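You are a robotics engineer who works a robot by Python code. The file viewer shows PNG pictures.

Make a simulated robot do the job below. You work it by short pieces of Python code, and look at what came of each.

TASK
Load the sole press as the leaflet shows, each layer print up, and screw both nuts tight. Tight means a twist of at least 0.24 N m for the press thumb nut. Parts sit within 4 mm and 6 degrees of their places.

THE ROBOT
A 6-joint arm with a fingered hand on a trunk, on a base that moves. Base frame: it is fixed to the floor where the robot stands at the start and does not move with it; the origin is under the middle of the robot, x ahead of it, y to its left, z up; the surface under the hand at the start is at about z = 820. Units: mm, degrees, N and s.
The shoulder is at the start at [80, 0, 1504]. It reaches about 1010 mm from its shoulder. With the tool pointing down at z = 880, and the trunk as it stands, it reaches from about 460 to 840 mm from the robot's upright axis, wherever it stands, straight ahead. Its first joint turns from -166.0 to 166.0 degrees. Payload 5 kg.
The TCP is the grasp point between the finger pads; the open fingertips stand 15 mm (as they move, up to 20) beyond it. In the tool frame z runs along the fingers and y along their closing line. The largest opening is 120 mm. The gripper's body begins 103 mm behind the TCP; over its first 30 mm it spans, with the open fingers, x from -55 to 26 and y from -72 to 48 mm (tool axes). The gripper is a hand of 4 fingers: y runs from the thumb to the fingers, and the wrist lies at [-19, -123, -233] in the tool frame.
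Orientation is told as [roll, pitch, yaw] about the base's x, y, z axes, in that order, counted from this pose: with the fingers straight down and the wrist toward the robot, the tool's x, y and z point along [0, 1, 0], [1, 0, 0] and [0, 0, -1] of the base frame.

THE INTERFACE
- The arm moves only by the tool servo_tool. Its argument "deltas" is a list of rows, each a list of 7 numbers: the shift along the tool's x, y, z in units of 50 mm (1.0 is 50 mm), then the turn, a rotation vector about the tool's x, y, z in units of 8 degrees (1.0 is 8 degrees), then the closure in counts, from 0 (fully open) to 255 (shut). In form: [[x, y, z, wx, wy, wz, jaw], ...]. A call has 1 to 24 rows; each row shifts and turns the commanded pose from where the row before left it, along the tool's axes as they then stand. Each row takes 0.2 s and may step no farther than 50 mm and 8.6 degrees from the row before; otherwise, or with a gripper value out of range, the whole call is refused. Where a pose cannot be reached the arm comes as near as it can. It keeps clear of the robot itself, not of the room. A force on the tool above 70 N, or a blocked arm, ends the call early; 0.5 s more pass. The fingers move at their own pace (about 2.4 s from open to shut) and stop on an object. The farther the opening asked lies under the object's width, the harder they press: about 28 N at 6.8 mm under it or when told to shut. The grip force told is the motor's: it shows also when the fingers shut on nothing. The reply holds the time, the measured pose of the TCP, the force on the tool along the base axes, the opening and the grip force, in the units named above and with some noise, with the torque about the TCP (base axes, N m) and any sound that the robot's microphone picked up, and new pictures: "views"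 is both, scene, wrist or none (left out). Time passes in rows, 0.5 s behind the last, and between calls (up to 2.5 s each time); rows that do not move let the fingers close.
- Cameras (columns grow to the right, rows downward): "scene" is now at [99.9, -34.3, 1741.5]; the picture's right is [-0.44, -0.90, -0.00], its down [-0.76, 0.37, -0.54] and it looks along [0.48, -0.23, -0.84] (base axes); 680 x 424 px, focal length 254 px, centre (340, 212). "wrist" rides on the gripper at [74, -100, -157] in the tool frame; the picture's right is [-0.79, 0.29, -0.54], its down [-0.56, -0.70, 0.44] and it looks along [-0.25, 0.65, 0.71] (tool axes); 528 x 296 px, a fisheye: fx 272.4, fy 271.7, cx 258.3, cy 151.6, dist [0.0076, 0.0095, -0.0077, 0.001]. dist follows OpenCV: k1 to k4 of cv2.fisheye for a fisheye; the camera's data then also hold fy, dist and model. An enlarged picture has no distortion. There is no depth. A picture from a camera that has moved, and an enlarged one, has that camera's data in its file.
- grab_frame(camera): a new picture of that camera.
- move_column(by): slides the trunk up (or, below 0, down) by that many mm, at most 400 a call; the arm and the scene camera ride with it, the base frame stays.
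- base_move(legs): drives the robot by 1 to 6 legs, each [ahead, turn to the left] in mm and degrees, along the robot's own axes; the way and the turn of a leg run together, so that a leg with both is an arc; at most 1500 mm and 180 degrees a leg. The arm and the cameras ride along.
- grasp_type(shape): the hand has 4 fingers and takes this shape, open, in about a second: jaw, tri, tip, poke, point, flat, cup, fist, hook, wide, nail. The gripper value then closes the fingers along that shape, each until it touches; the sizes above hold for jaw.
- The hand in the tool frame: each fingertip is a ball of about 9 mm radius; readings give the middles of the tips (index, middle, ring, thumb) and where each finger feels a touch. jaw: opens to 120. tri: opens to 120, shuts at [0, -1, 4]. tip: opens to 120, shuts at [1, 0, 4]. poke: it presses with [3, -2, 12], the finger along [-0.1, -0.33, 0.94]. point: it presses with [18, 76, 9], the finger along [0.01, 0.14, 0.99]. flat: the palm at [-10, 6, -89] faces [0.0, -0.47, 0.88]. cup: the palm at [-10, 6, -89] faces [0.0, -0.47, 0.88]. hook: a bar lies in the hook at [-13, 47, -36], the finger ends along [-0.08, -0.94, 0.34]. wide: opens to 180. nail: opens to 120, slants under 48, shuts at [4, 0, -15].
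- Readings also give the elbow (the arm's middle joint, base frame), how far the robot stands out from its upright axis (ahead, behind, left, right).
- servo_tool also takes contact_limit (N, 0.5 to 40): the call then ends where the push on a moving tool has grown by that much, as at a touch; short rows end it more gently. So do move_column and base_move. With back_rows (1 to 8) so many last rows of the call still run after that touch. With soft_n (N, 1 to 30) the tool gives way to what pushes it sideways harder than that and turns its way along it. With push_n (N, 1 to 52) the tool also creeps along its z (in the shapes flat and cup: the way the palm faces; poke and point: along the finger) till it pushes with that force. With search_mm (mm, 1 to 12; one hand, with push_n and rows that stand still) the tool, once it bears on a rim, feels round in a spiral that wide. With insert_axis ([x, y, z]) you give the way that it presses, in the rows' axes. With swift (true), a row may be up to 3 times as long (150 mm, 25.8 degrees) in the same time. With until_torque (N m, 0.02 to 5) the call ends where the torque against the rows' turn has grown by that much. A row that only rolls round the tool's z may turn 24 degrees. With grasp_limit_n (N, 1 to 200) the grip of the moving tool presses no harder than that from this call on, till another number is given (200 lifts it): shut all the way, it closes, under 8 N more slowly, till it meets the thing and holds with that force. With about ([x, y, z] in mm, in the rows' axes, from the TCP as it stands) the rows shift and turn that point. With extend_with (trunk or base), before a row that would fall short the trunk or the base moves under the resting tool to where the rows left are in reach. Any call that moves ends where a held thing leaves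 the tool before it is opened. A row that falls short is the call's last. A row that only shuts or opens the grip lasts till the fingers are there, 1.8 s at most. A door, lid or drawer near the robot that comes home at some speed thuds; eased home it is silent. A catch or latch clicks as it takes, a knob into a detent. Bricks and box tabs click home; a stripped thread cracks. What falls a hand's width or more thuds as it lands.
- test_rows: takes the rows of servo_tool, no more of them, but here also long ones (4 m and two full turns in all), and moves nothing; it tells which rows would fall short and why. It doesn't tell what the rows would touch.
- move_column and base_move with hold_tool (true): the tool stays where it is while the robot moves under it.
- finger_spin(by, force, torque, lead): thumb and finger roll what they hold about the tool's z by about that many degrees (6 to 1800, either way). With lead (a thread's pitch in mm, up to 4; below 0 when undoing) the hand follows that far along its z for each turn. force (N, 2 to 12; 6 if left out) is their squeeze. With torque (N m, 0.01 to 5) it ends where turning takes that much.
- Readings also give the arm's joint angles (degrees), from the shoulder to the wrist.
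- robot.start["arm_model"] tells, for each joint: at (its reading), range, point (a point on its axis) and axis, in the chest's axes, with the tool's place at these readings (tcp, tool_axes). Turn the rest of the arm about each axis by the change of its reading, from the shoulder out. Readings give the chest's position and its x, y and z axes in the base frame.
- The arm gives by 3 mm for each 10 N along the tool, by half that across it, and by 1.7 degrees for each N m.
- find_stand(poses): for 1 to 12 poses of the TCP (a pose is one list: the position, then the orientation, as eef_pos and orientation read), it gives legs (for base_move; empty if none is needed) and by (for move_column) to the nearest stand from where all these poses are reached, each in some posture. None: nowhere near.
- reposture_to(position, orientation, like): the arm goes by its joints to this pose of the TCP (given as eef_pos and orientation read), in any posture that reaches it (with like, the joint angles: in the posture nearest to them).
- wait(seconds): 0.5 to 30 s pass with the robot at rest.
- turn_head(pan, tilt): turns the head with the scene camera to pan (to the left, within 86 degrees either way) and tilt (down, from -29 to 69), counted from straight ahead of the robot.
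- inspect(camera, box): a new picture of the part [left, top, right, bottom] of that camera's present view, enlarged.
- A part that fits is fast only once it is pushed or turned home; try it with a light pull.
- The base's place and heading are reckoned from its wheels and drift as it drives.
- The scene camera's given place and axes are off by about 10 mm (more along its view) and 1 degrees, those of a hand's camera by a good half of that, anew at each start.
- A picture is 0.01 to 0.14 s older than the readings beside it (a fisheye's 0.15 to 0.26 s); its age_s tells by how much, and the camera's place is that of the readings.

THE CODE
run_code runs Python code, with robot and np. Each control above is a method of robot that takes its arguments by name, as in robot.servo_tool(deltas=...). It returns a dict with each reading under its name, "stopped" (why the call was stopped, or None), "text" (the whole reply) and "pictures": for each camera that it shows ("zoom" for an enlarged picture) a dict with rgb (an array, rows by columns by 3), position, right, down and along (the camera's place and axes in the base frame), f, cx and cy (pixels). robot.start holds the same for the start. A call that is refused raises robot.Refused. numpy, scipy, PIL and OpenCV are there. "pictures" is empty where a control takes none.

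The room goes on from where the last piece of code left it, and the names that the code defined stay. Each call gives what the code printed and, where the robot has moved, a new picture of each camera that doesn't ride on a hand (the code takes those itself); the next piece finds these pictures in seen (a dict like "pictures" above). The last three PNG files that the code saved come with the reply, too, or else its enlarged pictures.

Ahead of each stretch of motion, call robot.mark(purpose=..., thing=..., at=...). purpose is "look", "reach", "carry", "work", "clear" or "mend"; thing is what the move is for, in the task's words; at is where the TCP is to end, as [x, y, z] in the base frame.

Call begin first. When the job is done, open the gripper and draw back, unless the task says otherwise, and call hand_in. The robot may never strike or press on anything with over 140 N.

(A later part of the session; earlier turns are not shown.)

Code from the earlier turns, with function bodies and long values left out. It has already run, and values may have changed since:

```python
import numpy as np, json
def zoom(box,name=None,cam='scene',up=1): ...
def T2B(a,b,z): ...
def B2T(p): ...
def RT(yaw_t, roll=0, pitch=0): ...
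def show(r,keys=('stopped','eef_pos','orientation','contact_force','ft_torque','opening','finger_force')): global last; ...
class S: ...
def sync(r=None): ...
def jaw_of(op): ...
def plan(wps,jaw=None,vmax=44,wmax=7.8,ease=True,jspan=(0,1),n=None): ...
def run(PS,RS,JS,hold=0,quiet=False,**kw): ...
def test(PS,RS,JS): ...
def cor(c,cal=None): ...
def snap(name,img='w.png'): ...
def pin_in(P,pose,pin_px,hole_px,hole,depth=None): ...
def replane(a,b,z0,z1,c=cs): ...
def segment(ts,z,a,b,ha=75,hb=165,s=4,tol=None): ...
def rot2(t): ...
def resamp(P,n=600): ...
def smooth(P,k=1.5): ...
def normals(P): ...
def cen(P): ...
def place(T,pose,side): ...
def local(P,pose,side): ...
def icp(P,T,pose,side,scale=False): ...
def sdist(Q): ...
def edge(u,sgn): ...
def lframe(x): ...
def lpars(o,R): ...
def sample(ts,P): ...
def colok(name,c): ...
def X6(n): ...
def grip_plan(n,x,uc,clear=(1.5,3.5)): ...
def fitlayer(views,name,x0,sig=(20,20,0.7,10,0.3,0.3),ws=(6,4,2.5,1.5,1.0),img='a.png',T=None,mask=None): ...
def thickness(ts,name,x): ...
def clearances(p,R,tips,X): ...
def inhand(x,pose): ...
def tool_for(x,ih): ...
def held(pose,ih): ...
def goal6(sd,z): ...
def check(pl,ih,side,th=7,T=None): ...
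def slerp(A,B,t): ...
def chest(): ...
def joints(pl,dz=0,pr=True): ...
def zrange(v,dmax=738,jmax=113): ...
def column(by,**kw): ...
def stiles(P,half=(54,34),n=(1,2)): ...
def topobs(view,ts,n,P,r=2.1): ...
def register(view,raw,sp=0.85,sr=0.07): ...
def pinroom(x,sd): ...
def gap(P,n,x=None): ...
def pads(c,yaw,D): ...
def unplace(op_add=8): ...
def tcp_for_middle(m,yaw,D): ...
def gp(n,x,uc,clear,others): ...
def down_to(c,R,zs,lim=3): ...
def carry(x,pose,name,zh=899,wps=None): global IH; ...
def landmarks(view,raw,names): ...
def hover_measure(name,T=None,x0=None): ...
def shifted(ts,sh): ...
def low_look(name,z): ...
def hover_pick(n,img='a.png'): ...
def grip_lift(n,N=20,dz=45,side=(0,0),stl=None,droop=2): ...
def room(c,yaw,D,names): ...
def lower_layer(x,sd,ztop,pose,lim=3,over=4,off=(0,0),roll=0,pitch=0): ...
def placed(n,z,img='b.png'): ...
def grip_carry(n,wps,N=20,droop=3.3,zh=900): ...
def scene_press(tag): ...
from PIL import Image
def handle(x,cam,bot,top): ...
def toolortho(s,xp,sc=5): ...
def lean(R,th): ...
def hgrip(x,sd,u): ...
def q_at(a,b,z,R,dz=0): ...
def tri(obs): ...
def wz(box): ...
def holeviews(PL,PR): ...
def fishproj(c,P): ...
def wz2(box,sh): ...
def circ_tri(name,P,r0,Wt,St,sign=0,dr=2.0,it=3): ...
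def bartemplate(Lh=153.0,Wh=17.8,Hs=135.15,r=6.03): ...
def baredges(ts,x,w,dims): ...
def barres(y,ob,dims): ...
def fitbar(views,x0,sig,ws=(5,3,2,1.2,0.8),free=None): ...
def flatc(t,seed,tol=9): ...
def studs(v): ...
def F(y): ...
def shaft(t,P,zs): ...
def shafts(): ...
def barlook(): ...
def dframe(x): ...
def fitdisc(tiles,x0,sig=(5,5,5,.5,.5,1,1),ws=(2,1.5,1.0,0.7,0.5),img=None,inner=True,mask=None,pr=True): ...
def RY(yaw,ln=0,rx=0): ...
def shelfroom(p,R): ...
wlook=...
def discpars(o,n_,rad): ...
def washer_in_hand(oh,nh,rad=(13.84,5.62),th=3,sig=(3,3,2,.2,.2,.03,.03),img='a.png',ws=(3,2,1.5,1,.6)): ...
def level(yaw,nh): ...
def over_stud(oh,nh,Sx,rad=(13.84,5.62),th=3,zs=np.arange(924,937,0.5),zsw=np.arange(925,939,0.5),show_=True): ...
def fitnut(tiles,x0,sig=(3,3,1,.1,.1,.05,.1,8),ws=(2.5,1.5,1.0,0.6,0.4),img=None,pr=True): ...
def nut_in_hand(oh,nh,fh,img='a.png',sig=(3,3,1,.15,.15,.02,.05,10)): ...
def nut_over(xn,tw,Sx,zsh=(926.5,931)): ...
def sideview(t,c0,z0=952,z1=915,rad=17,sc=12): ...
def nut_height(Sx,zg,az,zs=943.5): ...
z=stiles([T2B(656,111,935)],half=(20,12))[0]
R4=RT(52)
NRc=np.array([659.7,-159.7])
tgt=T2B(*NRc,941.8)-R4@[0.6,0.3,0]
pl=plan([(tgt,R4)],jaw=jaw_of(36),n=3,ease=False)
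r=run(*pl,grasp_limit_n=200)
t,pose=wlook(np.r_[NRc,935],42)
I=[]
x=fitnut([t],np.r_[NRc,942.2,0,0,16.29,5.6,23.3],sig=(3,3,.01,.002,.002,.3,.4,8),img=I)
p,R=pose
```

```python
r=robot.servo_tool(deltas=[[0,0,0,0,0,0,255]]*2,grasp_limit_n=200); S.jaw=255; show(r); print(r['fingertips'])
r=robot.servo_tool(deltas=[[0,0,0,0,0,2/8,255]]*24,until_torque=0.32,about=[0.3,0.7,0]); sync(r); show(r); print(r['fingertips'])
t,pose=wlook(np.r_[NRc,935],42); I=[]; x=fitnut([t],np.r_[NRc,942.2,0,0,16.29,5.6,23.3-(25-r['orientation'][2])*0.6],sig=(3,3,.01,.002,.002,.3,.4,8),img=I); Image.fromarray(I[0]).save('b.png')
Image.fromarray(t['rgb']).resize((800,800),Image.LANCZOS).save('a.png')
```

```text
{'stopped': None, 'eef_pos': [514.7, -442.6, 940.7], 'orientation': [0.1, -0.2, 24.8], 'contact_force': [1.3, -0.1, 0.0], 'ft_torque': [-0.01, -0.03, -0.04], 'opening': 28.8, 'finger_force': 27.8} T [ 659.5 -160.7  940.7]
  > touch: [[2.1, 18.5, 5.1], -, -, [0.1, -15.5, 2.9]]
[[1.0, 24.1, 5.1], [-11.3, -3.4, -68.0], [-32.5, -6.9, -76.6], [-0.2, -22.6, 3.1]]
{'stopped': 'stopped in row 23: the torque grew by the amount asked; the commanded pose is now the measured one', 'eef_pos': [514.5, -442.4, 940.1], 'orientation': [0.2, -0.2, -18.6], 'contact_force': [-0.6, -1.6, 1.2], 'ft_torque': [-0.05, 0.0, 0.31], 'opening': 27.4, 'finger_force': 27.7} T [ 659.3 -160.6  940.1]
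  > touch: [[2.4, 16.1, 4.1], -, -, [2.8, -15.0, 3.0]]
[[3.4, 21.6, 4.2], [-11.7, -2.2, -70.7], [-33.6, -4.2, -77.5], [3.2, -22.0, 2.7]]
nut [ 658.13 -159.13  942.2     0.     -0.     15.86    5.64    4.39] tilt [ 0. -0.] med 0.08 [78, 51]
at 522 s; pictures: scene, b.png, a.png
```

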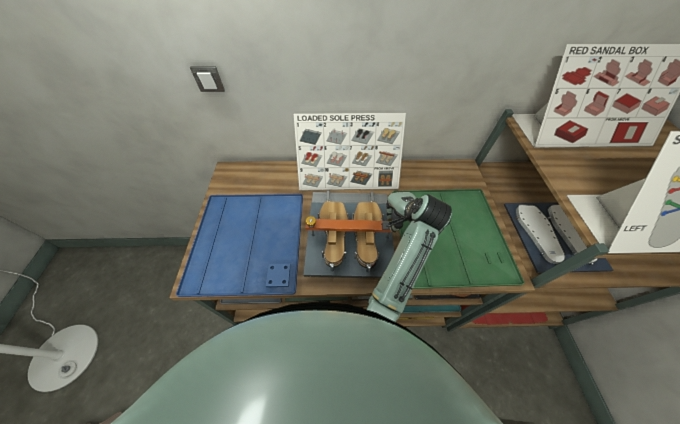

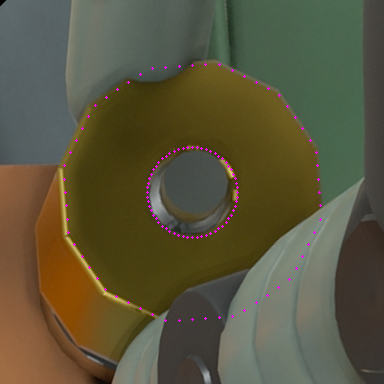

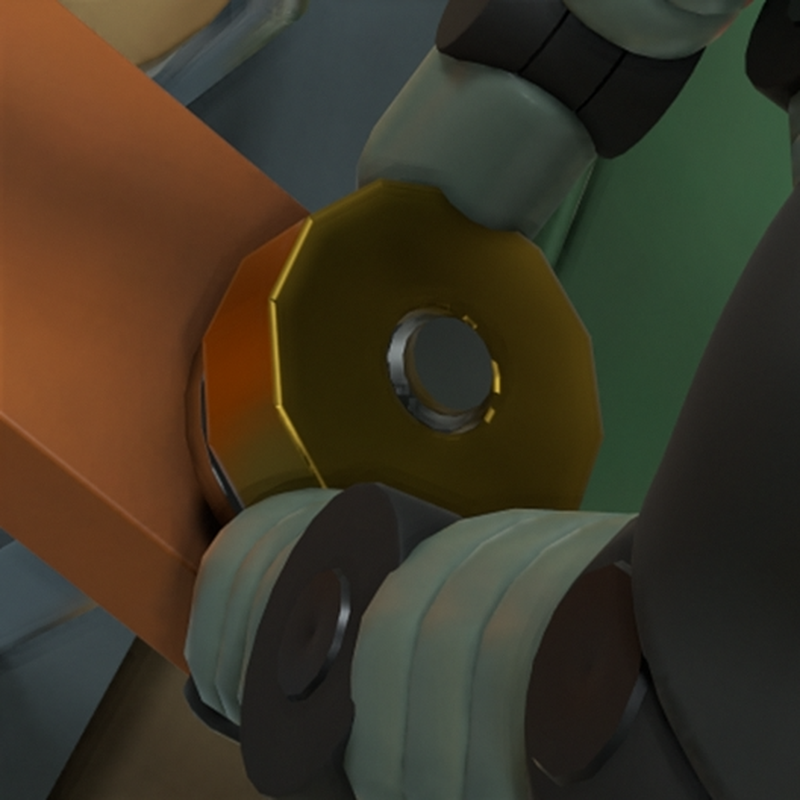

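```python
T=[]
for i in range(3):
    r=robot.wait(seconds=0.5); T.append(r['ft_torque']); print(r['ft_torque'],r['orientation'],r.get('mean force'))
show(r)
t,pose=wlook(np.r_[NRc,935],42); I=[]; x=fitnut([t],np.r_[NRc,942.2,0,0,16.29,5.6,4],sig=(3,3,.01,.002,.002,.3,.4,8),img=I)
```

```text
[0.03, 0.0, 0.29] [0.2, -0.3, -18.4] [-0.39, -1.55, 0.43]
[0.01, 0.0, 0.31] [0.2, -0.3, -18.4] [-0.5, -0.98, 0.43]
[-0.01, -0.01, 0.31] [0.2, -0.3, -18.4] [-0.23, -1.1, 0.12]
{'stopped': None, 'eef_pos': [514.5, -442.5, 940.1], 'orientation': [0.2, -0.3, -18.4], 'contact_force': [-0.3, -1.7, 0.9], 'ft_torque': [-0.01, -0.01, 0.31], 'opening': 27.4, 'finger_force': 28.1} T [ 659.3 -160.7  940.1]
  > touch: [[2.9, 15.7, 4.3], -, -, [3.1, -15.6, 3.6]]
nut [ 658.13 -159.14  942.2     0.     -0.     15.87    5.61    4.54] tilt [ 0. -0.] med 0.07 [77, 50]
at 524 s; pictures: scene, 1824_zoom.png
```

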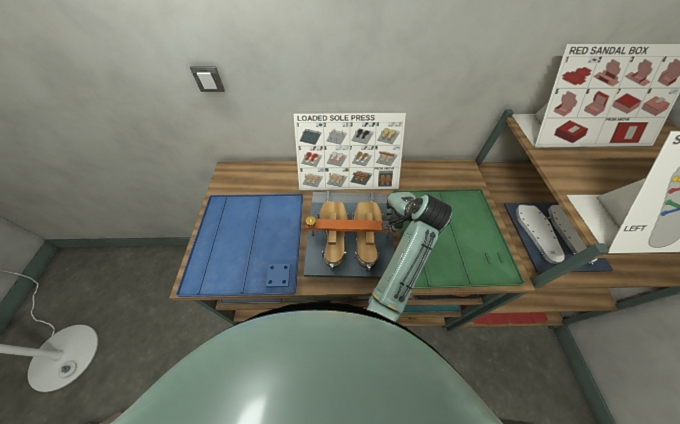

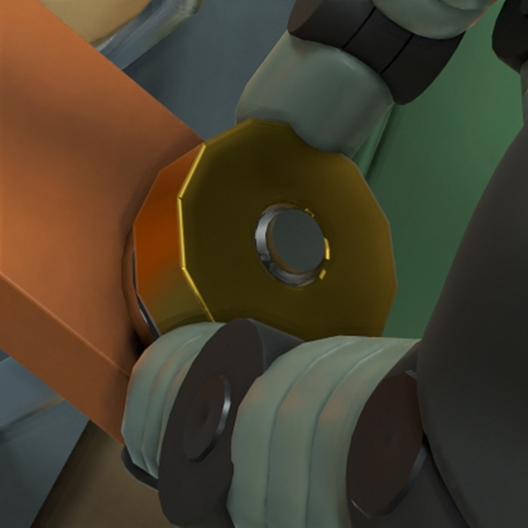

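```python
r=robot.servo_tool(deltas=[[0,0,0,0,0,2/8,255]]*4+[[0,0,0,0,0,0,255]]*2,until_torque=0.09,about=[2.5,0.2,0]); sync(r); show(r); print(r['fingertips'])
t,pose=wlook(np.r_[NRc,935],42); I=[]; x=fitnut([t],np.r_[NRc,942.2,0,0,16.29,5.6,-1],sig=(3,3,.01,.002,.002,.3,.4,8),img=I); Image.fromarray(I[0]).save('b.png')
```

```text
{'stopped': 'stopped in row 6: the torque grew by the amount asked; the commanded pose is now the measured one', 'eef_pos': [512.6, -441.7, 941.1], 'orientation': [0.3, -0.4, -25.3], 'contact_force': [0.2, -0.5, -0.4], 'ft_torque': [-0.02, -0.02, 0.37], 'opening': 27.3, 'finger_force': 28.2} T [ 657.3 -160.8  941.1]
  > touch: [[2.8, 16.0, 3.8], -, -, [2.9, -15.0, 2.9]]
[[3.4, 21.6, 4.2], [-11.7, -2.2, -70.7], [-33.6, -4.2, -77.5], [2.1, -21.9, 4.0]]
nut [ 657.96 -160.25  942.2     0.      0.     15.92    5.42    0.22] tilt [0. 0.] med 0.07 [75, 54]
at 525 s; pictures: scene, b.png
```

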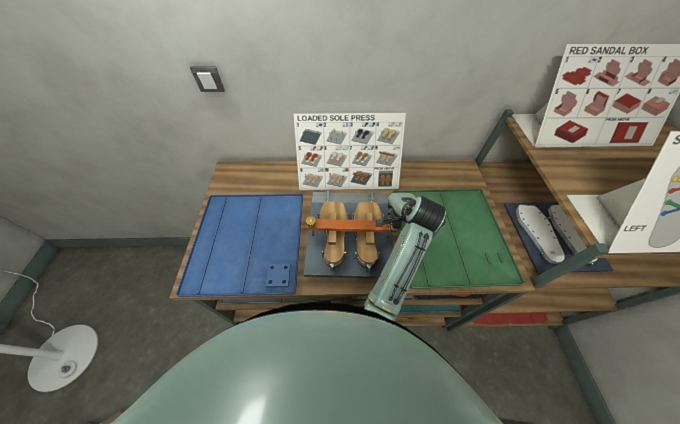

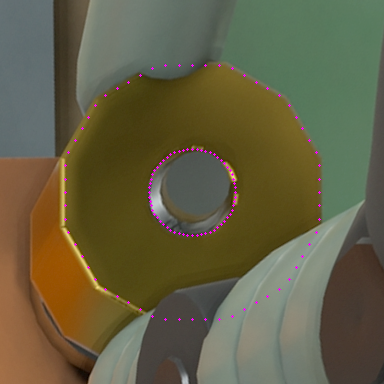

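```python
ts=cor(stiles([T2B(655.5,111,936)],half=(20,12))[0]); I=[]
for a0 in(0,10,20):
    x=fitnut([ts],np.r_[655.5,111,942.3,0,0,16.3,5.6,a0],sig=(3,3,.01,.002,.002,.3,.4,8),ws=(3,2,1.5,1,.6),img=I)
Image.fromarray(np.hstack(I)).save('b.png')
for yw in(-70,-60,-50,-30,0,20,35,50,60,70): print(yw,q_at(655.5,111,966,RT(yw))[0],q_at(655.5,111,941,RT(yw)))
```

```text
nut [655.75 111.09 942.3   -0.     0.    15.95   5.42  -8.38] tilt [-0.  0.] med 0.17 [106, 56]
nut [655.75 111.11 942.3   -0.     0.    15.92   5.43  18.94] tilt [-0.  0.] med 0.15 [101, 56]
nut [655.74 111.11 942.3   -0.     0.    15.91   5.43  20.58] tilt [-0.  0.] med 0.15 [104, 55]
-70 [ -23.   19.  101.  -42. -117.   74.] (array([ -23.,   18.,   99.,  -41., -114.,   77.]), np.float64(0.0))
-60 [ -23.   17.  105.  -40. -112.   66.] (array([ -23.,   15.,  103.,  -39., -109.,   69.]), np.float64(0.0))
-50 [ -22.   14.  109.  -37. -108.   58.] (array([ -22.,   12.,  107.,  -37., -104.,   60.]), np.float64(0.0))
-30 [-18.  10. 115. -28. -98.  40.] (array([-18.,   8., 113., -28., -95.,  42.]), np.float64(0.0))
0 [-10.   6. 120.  -7. -90.  10.] (array([-10.,   5., 117.,  -7., -85.,  10.]), np.float64(0.0))
20 [ -3.   7. 118.   9. -90. -12.] (array([ -3.,   6., 116.,   9., -85., -12.]), np.float64(0.0))
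35 [  1.  10. 115.  19. -93. -27.] (array([  1.,   8., 113.,  19., -89., -28.]), np.float64(0.0))
50 [  3.  13. 111.  28. -97. -41.] (array([  3.,  11., 108.,  28., -94., -43.]), np.float64(0.0))
60 [   5.   15.  107.   33. -101.  -49.] (array([  5.,  14., 105.,  32., -98., -52.]), np.float64(0.0))
70 [   5.   18.  103.   37. -105.  -58.] (array([   5.,   17.,  101.,   36., -102.,  -60.]), np.float64(0.0))
at 525 s; pictures: b.png
```

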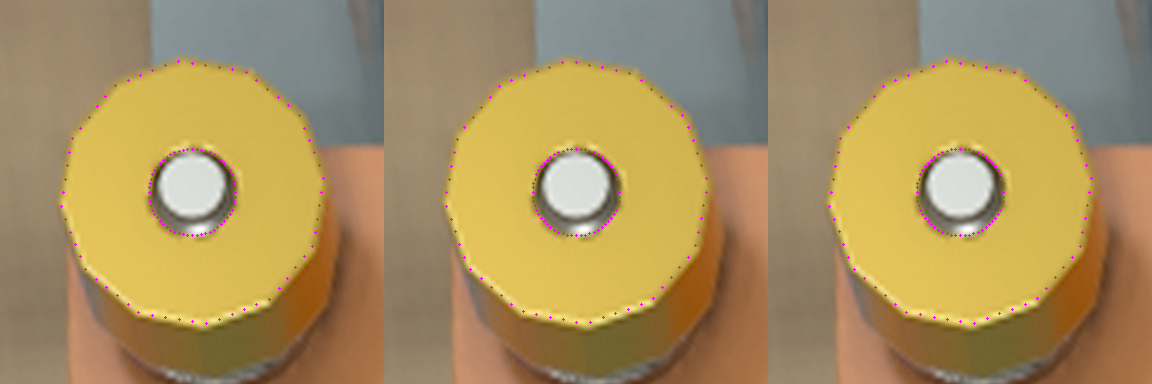

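```python
NLc=np.array([655.7,111.1]); R5=RT(50.6); tgt=T2B(*NLc,941.8)-R5@[0.6,0.0,0]
p0=B2T(S.p); R0=S.R.copy()
robot.mark(purpose='clear',thing='second press thumb nut',at=T2B(p0[0],p0[1],966).tolist())
r=robot.servo_tool(deltas=[[0,0,0,0,0,0,jaw_of(48)]]); S.jaw=jaw_of(48); show(r); print(r['fingertips'])
if r['opening']>42:
    robot.mark(purpose='reach',thing='first press thumb nut',at=tgt.tolist())
    wps=[(T2B(p0[0],p0[1],967),R0),(T2B(657,-110,983),RT(11)),(T2B(656,65,983),RT(44)),(tgt+[0,0,30],R5),(tgt+[0,0,20],R5)]
    pl=plan(wps,jaw=jaw_of(48),vmax=30); print(np.array([B2T(p) for p in pl[0]]).round()); joints(pl)
    r=run(*pl)
    t,pose=wlook(np.r_[NLc,935],42); I=[]; x=fitnut([t],np.r_[NLc,942.3,0,0,16.0,5.6,20.6],sig=(3,3,.01,.002,.002,.3,.4,8),img=I); Image.fromarray(I[0]).save('b.png')
    Image.fromarray(t['rgb']).resize((800,800),Image.LANCZOS).save('a.png')
    p,R=pose; print(B2T(p),'nut in tool',R.T@(T2B(*x[:3])-p),r['fingertips'])
```

```text
{'stopped': None, 'eef_pos': [512.6, -441.7, 940.9], 'orientation': [0.4, -0.4, -26.0], 'contact_force': [0.3, -0.3, -0.2], 'ft_torque': [0.03, 0.0, -0.03], 'opening': 50.3, 'finger_force': 0.0} T [ 657.3 -160.8  940.9]
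[[1.0, 33.2, 5.6], [-10.7, -4.2, -55.8], [-32.7, -8.0, -65.8], [1.2, -33.8, 3.1]]
[[ 657. -161.  958.]
 [ 657. -150.  976.]
 [ 657. -128.  981.]
 [ 657.  -98.  983.]
 [ 657.  -68.  983.]
 [ 657.  -38.  983.]
 [ 656.   -8.  983.]
 [ 656.   22.  983.]
 [ 656.   50.  983.]
 [ 656.   70.  983.]
 [ 656.   83.  982.]
 [ 656.   94.  981.]
 [ 656.  104.  979.]
 [ 656.  111.  972.]
 [ 656.  111.  962.]]
j6 [-89 -91 -91 -91 -91 -92 -92 -92 -92 -93 -94 -96 -98 -98 -97] elbow min 110.0 err 0.0
{'stopped': None, 'eef_pos': [639.4, -202.4, 962.6], 'orientation': [-0.1, -0.1, 23.0], 'contact_force': [-0.2, -0.8, 0.3], 'ft_torque': [0.0, 0.01, -0.02], 'opening': 50.3, 'finger_force': 0.1} T [661.6 109.9 962.6]
  off command by [ 4.49 -3.16  0.8 ]
nut [656.36 110.13 942.3   -0.     0.    15.97   5.73  19.17] tilt [-0.  0.] med 0.06 [105, 53]
[661.63 110.28 962.27] nut in tool [ 3.06 -4.38 19.95] [[1.0, 33.2, 5.6], [-10.7, -4.2, -55.8], [-32.7, -8.0, -65.8], [-0.1, -34.2, 3.2]]
at 530 s; pictures: scene, b.png, a.png
```

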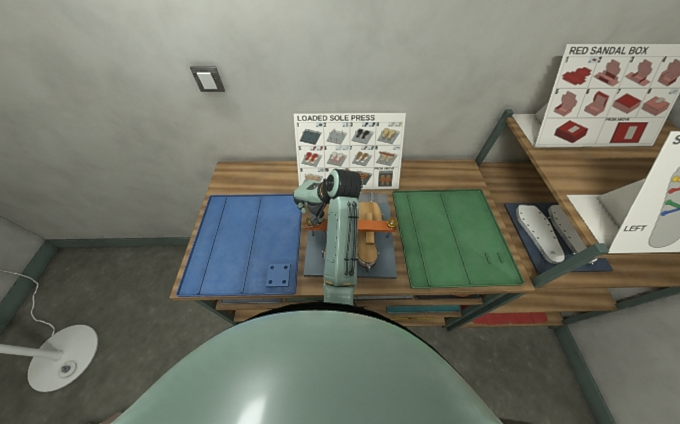

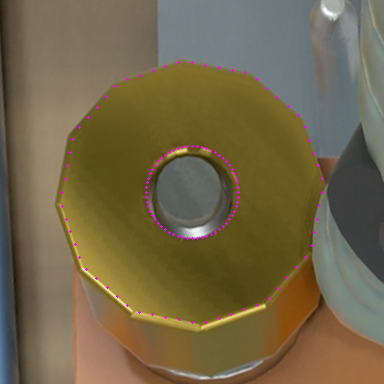

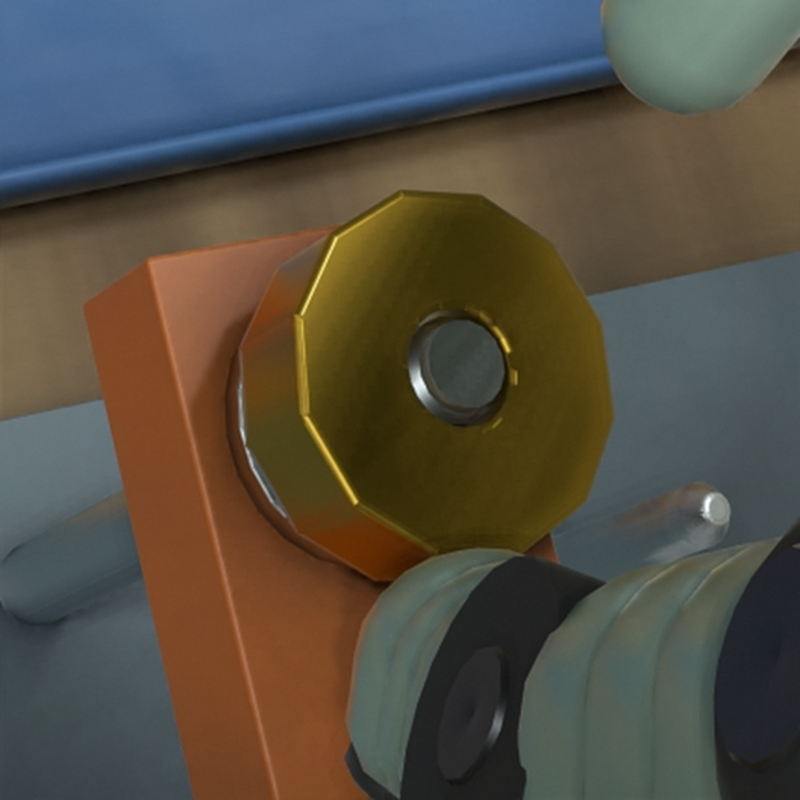

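```python
sh=S.R@[2.7,-3.5,0]; p1=S.p+sh
PS=[p1+[0,0,-5],p1+[0,0,-12],p1+[0,0,-17],p1+[0,0,-20.3]]
r=run(PS,[S.R]*4,[jaw_of(48),jaw_of(48),jaw_of(46),jaw_of(44)],contact_limit=4)
t,pose=wlook(np.r_[NLc,935],42); I=[]; x=fitnut([t],np.r_[NLc,942.3,0,0,16.0,5.6,20.6],sig=(3,3,.01,.002,.002,.3,.4,8),img=I); Image.fromarray(I[0]).save('b.png')
Image.fromarray(t['rgb']).resize((800,800),Image.LANCZOS).save('a.png')
p,R=pose; print(B2T(p),'nut in tool',R.T@(T2B(*x[:3])-p),r['fingertips'])
```

```text
{'stopped': None, 'eef_pos': [635.2, -199.8, 941.2], 'orientation': [-0.1, 0.0, 23.0], 'contact_force': [-0.3, -0.4, -0.2], 'ft_torque': [-0.01, 0.0, 0.02], 'opening': 46.0, 'finger_force': 0.1} T [656.7 110.4 941.2]
  off command by [ 4.58 -1.63 -0.3 ]
nut [654.03 110.04 942.3    0.    -0.    15.8    5.59  19.35] tilt [ 0. -0.] med 0.12 [109, 49]
[656.12 110.15 941.03] nut in tool [ 1.18 -1.73 -1.28] [[0.1, 30.8, 5.5], [-10.9, -5.7, -55.0], [-33.1, -8.0, -64.7], [0.8, -32.1, 2.5]]
at 532 s; pictures: scene, b.png, a.png
```

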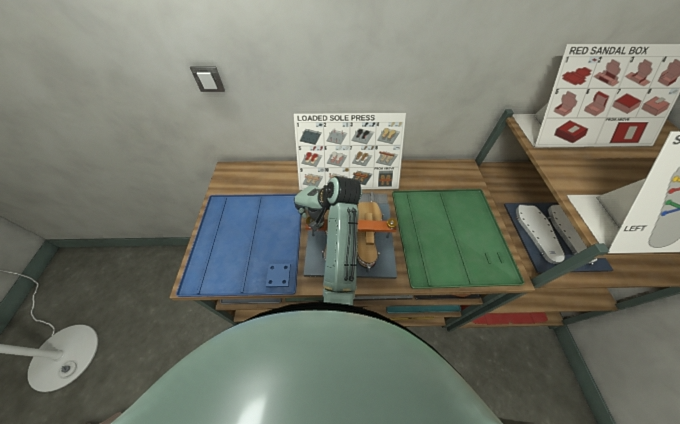

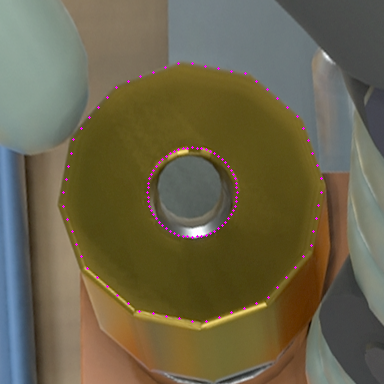

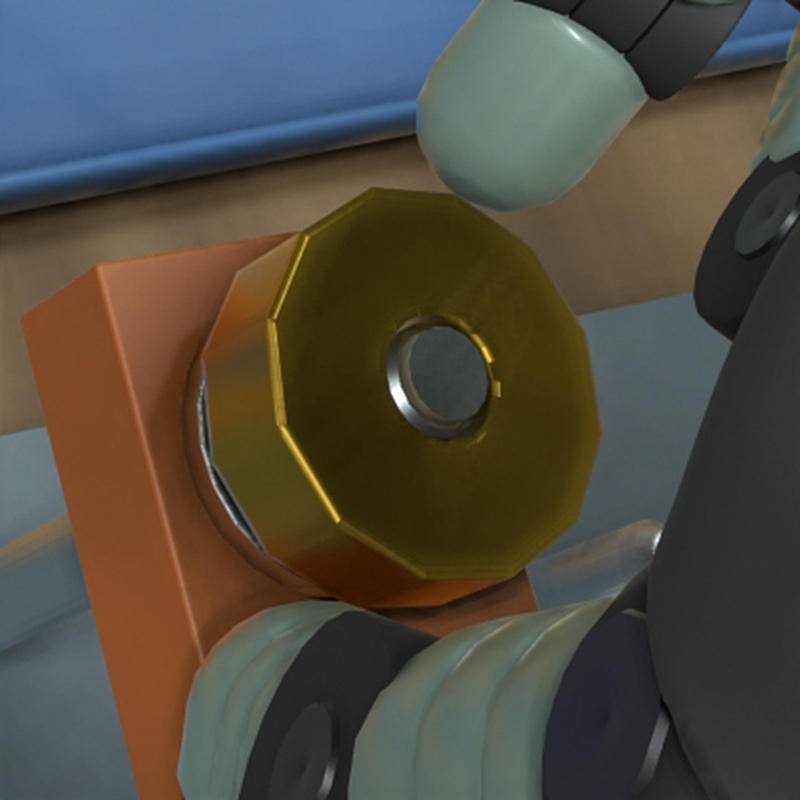

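```python
robot.mark(purpose='work',thing='first press thumb nut',at=T2B(*NLc,941).tolist())
r=robot.servo_tool(deltas=[[0.2/50,-0.7/50,0,0,0,0,jaw_of(36)],[0,0,0,0,0,0,255]],grasp_limit_n=200); S.jaw=255; show(r); print(r['fingertips'])
if 24<r['opening']<33 and r['finger_force']>20:
    r=robot.servo_tool(deltas=[[0,0,0,0,0,3/8,255]]*24,until_torque=0.33,about=[0.8,0,0]); sync(r); show(r); print(r['fingertips'],r['joint angles'])
    t,pose=wlook(np.r_[NLc,935],42); I=[]; x=fitnut([t],np.r_[NLc,942.2,0,0,16.0,5.6,r['orientation'][2]+27],sig=(3,3,.01,.002,.002,.3,.4,8),img=I); Image.fromarray(I[0]).save('b.png')
    Image.fromarray(t['rgb']).resize((800,800),Image.LANCZOS).save('a.png')
```

```text
{'stopped': None, 'eef_pos': [635.5, -201.2, 941.8], 'orientation': [-0.1, 0.0, 22.7], 'contact_force': [0.5, -2.9, 0.3], 'ft_torque': [-0.01, -0.06, -0.23], 'opening': 29.1, 'finger_force': 28.0} T [657.6 109.2 941.8]
  > touch: [[4.8, 17.5, 4.6], -, -, [0.7, -15.9, 3.3]]
[[4.1, 22.3, 4.2], [-11.1, -4.5, -65.3], [-32.7, -7.9, -73.6], [2.8, -21.8, 3.2]]
{'stopped': 'stopped in row 10: the torque grew by the amount asked; the commanded pose is now the measured one', 'eef_pos': [633.5, -200.5, 942.0], 'orientation': [0.3, -0.1, -3.8], 'contact_force': [-0.3, -3.6, 0.7], 'ft_torque': [0.02, -0.03, 0.36], 'opening': 27.1, 'finger_force': 27.5} T [655.5 109.  942. ]
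  > touch: [[6.3, 14.2, 3.9], -, -, [2.6, -16.1, 2.9]]
[[7.1, 20.7, 3.2], [-11.4, -1.4, -69.8], [-33.2, -5.1, -77.9], [1.6, -21.4, 3.2]] [-2.1, 6.2, 0.0, 115.2, 11.4, -86.0, -15.8]
nut [655.77 110.24 942.2   -0.     0.    15.87   5.44  11.85] tilt [-0.  0.] med 0.08 [80, 55]
at 537 s; pictures: scene, b.png, a.png
```

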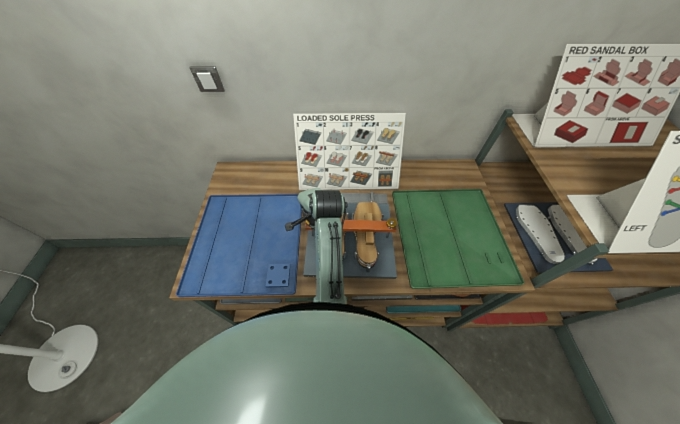

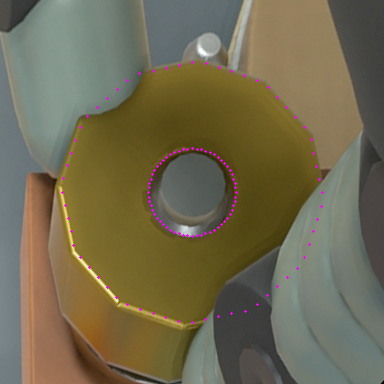

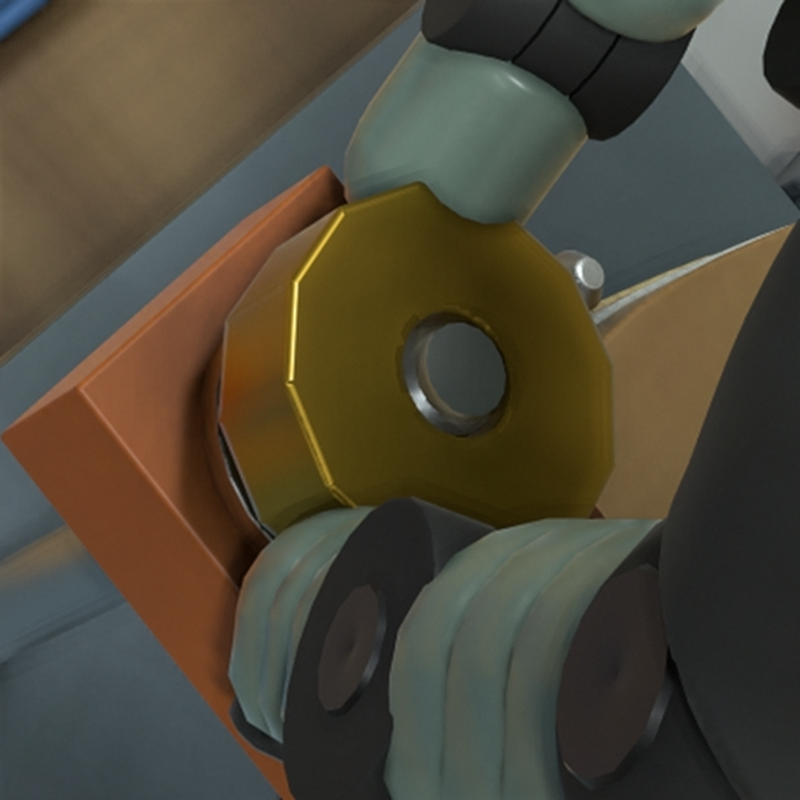

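```python
az0=x[7]; y0=r['orientation'][2]
r=robot.servo_tool(deltas=[[0,0,0,0,0,2/8,255]]*4+[[0,0,0,0,0,0,255]]*3,until_torque=0.10,about=[4,-1,0]); sync(r); show(r); print(r['fingertips'])
t,pose=wlook(np.r_[NLc,935],42); I=[]; x=fitnut([t],np.r_[NLc,942.2,0,0,16.0,5.6,az0-4],sig=(3,3,.01,.002,.002,.3,.4,8),img=I); Image.fromarray(I[0]).save('b.png')
print('hand',r['orientation'][2]-y0,'nut',x[7]-az0)
ts=cor(stiles([T2B(659.5,-159.6,936)],half=(20,12))[0]); I=[]
for a0 in(-8,2,10):
    xr=fitnut([ts],np.r_[659.5,-159.6,942.1,0,0,16.0,5.6,a0],sig=(3,3,.01,.002,.002,.3,.4,8),ws=(3,2,1.5,1,.6),img=I)
Image.fromarray(np.hstack(I)).save('a.png')
```

```text
{'stopped': None, 'eef_pos': [633.3, -200.4, 942.1], 'orientation': [0.3, 0.0, -11.6], 'contact_force': [-1.6, -2.5, -0.2], 'ft_torque': [-0.02, -0.04, 0.4], 'opening': 27.2, 'finger_force': 27.9} T [655.3 109.  942.1]
  > touch: [[6.5, 15.1, 4.1], -, -, [4.9, -15.6, 3.6]]
[[7.1, 20.7, 3.2], [-11.4, -1.4, -69.8], [-33.2, -5.1, -77.9], [3.4, -22.7, 3.0]]
nut [654.26 110.49 942.2   -0.     0.    15.85   5.56   3.34] tilt [-0.  0.] med 0.07 [78, 51]
hand -7.8 nut -8.505843461273518
nut [ 659.04 -159.47  942.1     0.     -0.     15.91    5.45   -0.32] tilt [ 0. -0.] med 0.15 [119, 55]
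nut [ 659.05 -159.47  942.1     0.     -0.     15.91    5.44    0.58] tilt [ 0. -0.] med 0.15 [116, 55]
nut [ 659.07 -159.46  942.1     0.     -0.     15.92    5.45    0.89] tilt [ 0. -0.] med 0.16 [116, 55]
at 538 s; pictures: scene, b.png, a.png
```

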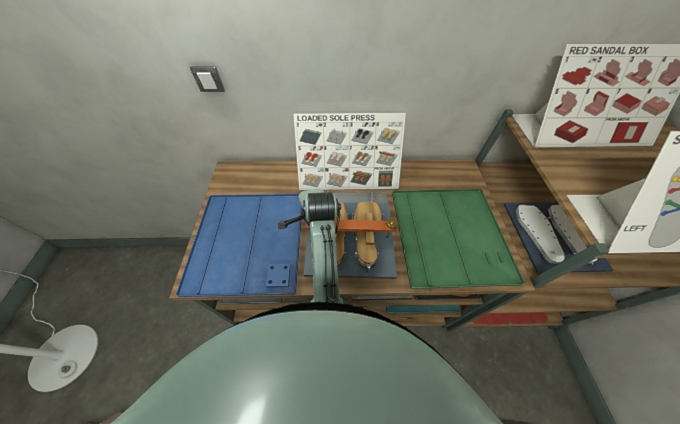

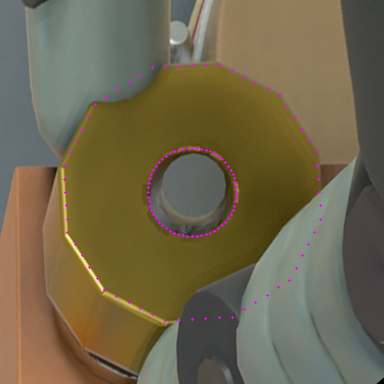

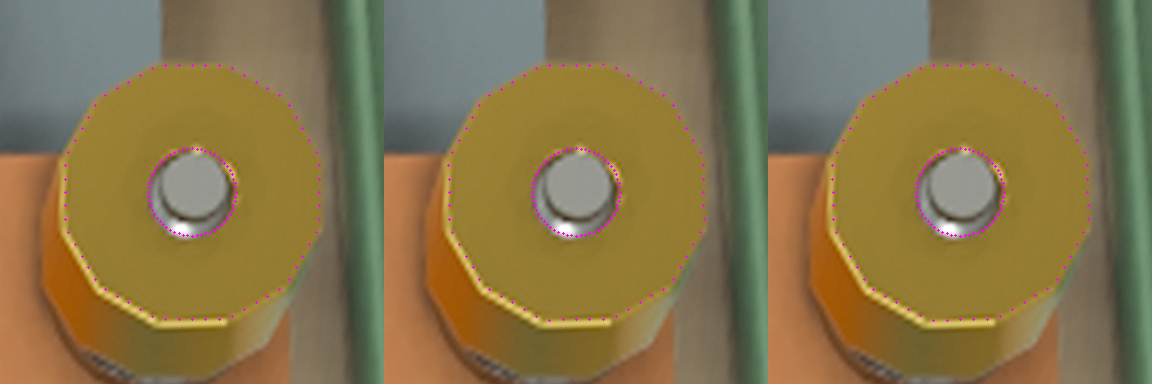

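```python
p0=B2T(S.p); R0=S.R.copy(); end=T2B(580,270,1010)
wps=[(T2B(p0[0],p0[1],970),R0),(T2B(635,160,1000),RT(12)),(end,RT(5))]
S.jaw=jaw_of(50); pl=plan(wps,jaw=jaw_of(70),vmax=36,jspan=(0.3,1)); joints(pl); tx=test(*pl); print(tx); print(np.array([B2T(p) for p in pl[0]]).round())
if tx.startswith('every row'):
    robot.mark(purpose='clear',thing='first press thumb nut',at=end.tolist())
    r=robot.servo_tool(deltas=[[0,0,0,0,0,0,jaw_of(50)]]); show(r)
    if r['opening']>44:
        r=run(*pl)
        z=stiles([T2B(657,-25,890)],half=(66,46))[0]; Image.fromarray(z['rgb']).resize((int(z['rgb'].shape[1]*2),int(z['rgb'].shape[0]*2)),Image.LANCZOS).save('a.png')
        w=robot.grab_frame(camera='wrist')['pictures']['wrist']; Image.fromarray(w['rgb']).resize((1056,592),Image.LANCZOS).save('b.png')
```

```text
j6 [ -90  -96 -101 -106 -109 -112 -114 -114] elbow min 115.0 err 0.0
every row is in reach
fingertips at the last pose, as now bent (base frame): [[587.0, -41.0, 1005.0], [557.0, -43.0, 1079.0], [543.0, -60.0, 1087.0], [548.0, -20.0, 1006.0]]
[[ 655.  109.  961.]
 [ 651.  122.  986.]
 [ 642.  145.  996.]
 [ 628.  175. 1003.]
 [ 613.  205. 1007.]
 [ 598.  235. 1009.]
 [ 585.  259. 1010.]
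 [ 580.  270. 1010.]]
{'stopped': None, 'eef_pos': [633.1, -200.4, 941.8], 'orientation': [0.4, -0.1, -12.3], 'contact_force': [0.2, -0.5, -0.2], 'ft_torque': [-0.01, 0.0, 0.0], 'opening': 50.8, 'finger_force': 0.1} T [655.1 108.9 941.8]
{'stopped': None, 'eef_pos': [564.5, -35.8, 1010.8], 'orientation': [0.3, 0.0, -34.3], 'contact_force': [1.0, -0.7, -0.4], 'ft_torque': [0.0, 0.02, 0.0], 'opening': 68.1, 'finger_force': 0.1} T [ 519.2  224.4 1010.8]
  off command by [-74.86 -13.06   0.8 ]
at 542 s; pictures: scene, a.png, b.png
```

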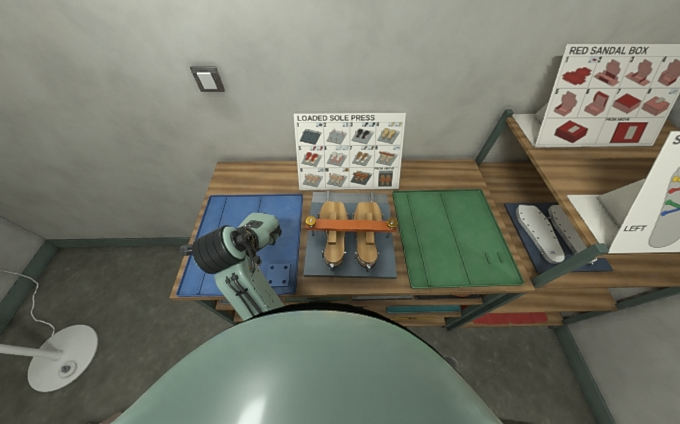

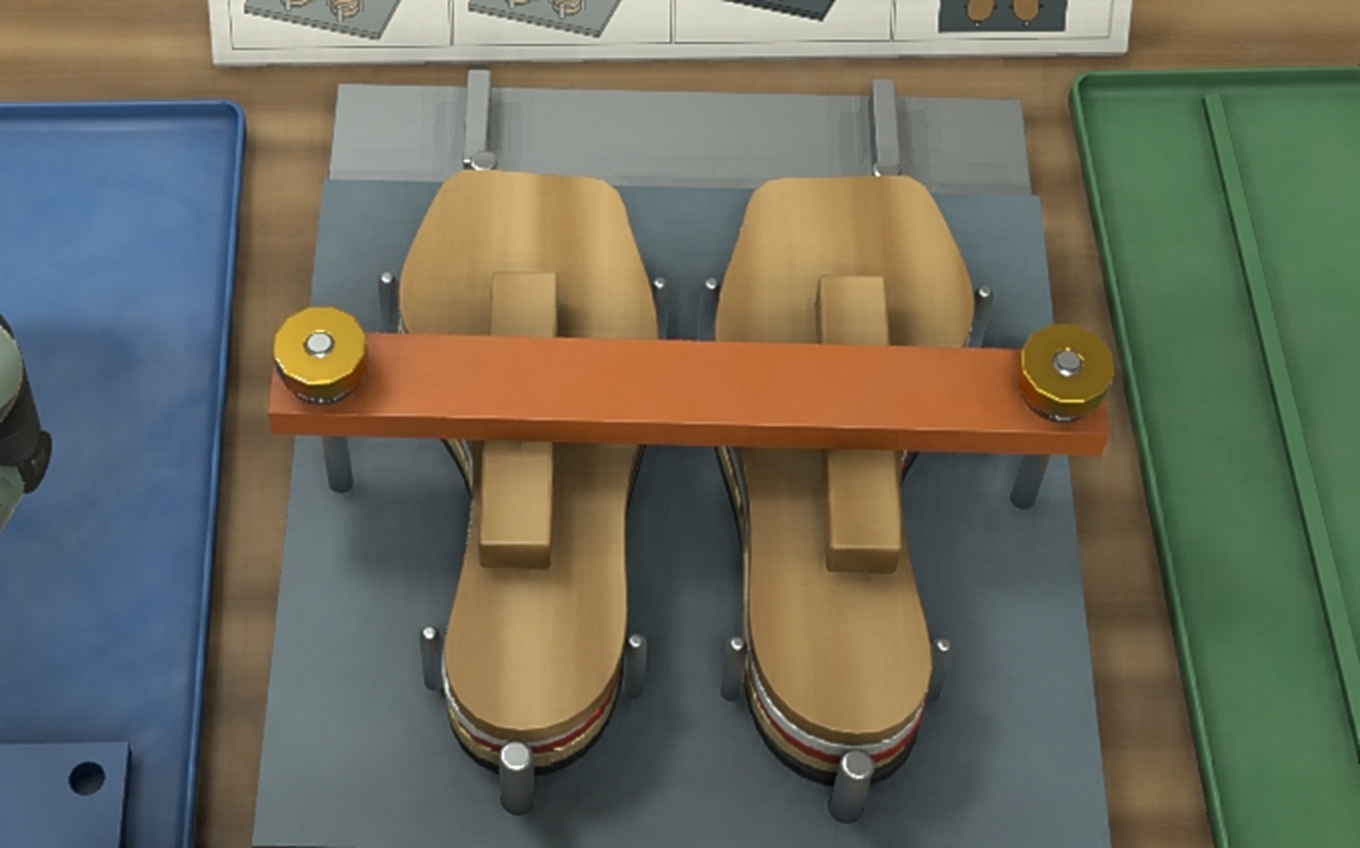

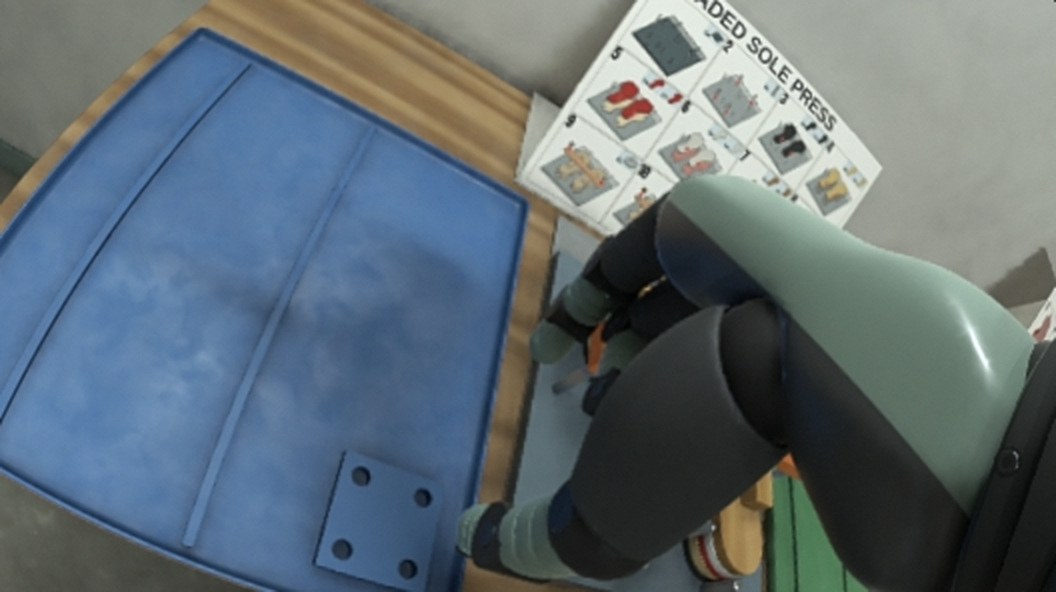

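```python
R0=np.array([[0,1,0],[1,0,0],[0,0,-1.]]); sync(r); print(B2T(S.p), (S.R-RT(-7.3)).round(2))
Z=stiles([T2B(530,43,865),T2B(530,-88,865),T2B(770,43,870),T2B(770,-88,870),T2B(655.7,111,930),T2B(659.5,-159.5,930)],half=(24,16))
ims=[Image.fromarray(z['rgb']).resize((600,400),Image.LANCZOS) for z in Z]
M=Image.new('RGB',(1200,1200))
for k,i in enumerate([2,3,4,5,0,1]): M.paste(ims[i],((k%2)*600,(k//2)*400))
M.save('a.png')
z=zoom([290,110,410,192]); Image.fromarray(z['rgb']).resize((z['rgb'].shape[1]*2,z['rgb'].shape[0]*2),Image.LANCZOS).save('b.png')
a=Image.fromarray(robot.start['pictures']['scene']['rgb']); b=Image.fromarray(robot.grab_frame(camera='scene')['pictures']['scene']['rgb'])
M=Image.new('RGB',(680,848)); M.paste(a,(0,0)); M.paste(b,(0,424)); M.resize((1020,1272),Image.LANCZOS).save('c.png')
```

```text
[ 519.23  224.38 1010.8 ] [[-0.    0.    0.  ]
 [-0.   -0.    0.  ]
 [ 0.01 -0.    0.  ]]
at 542 s; pictures: a.png, b.png, c.png
```

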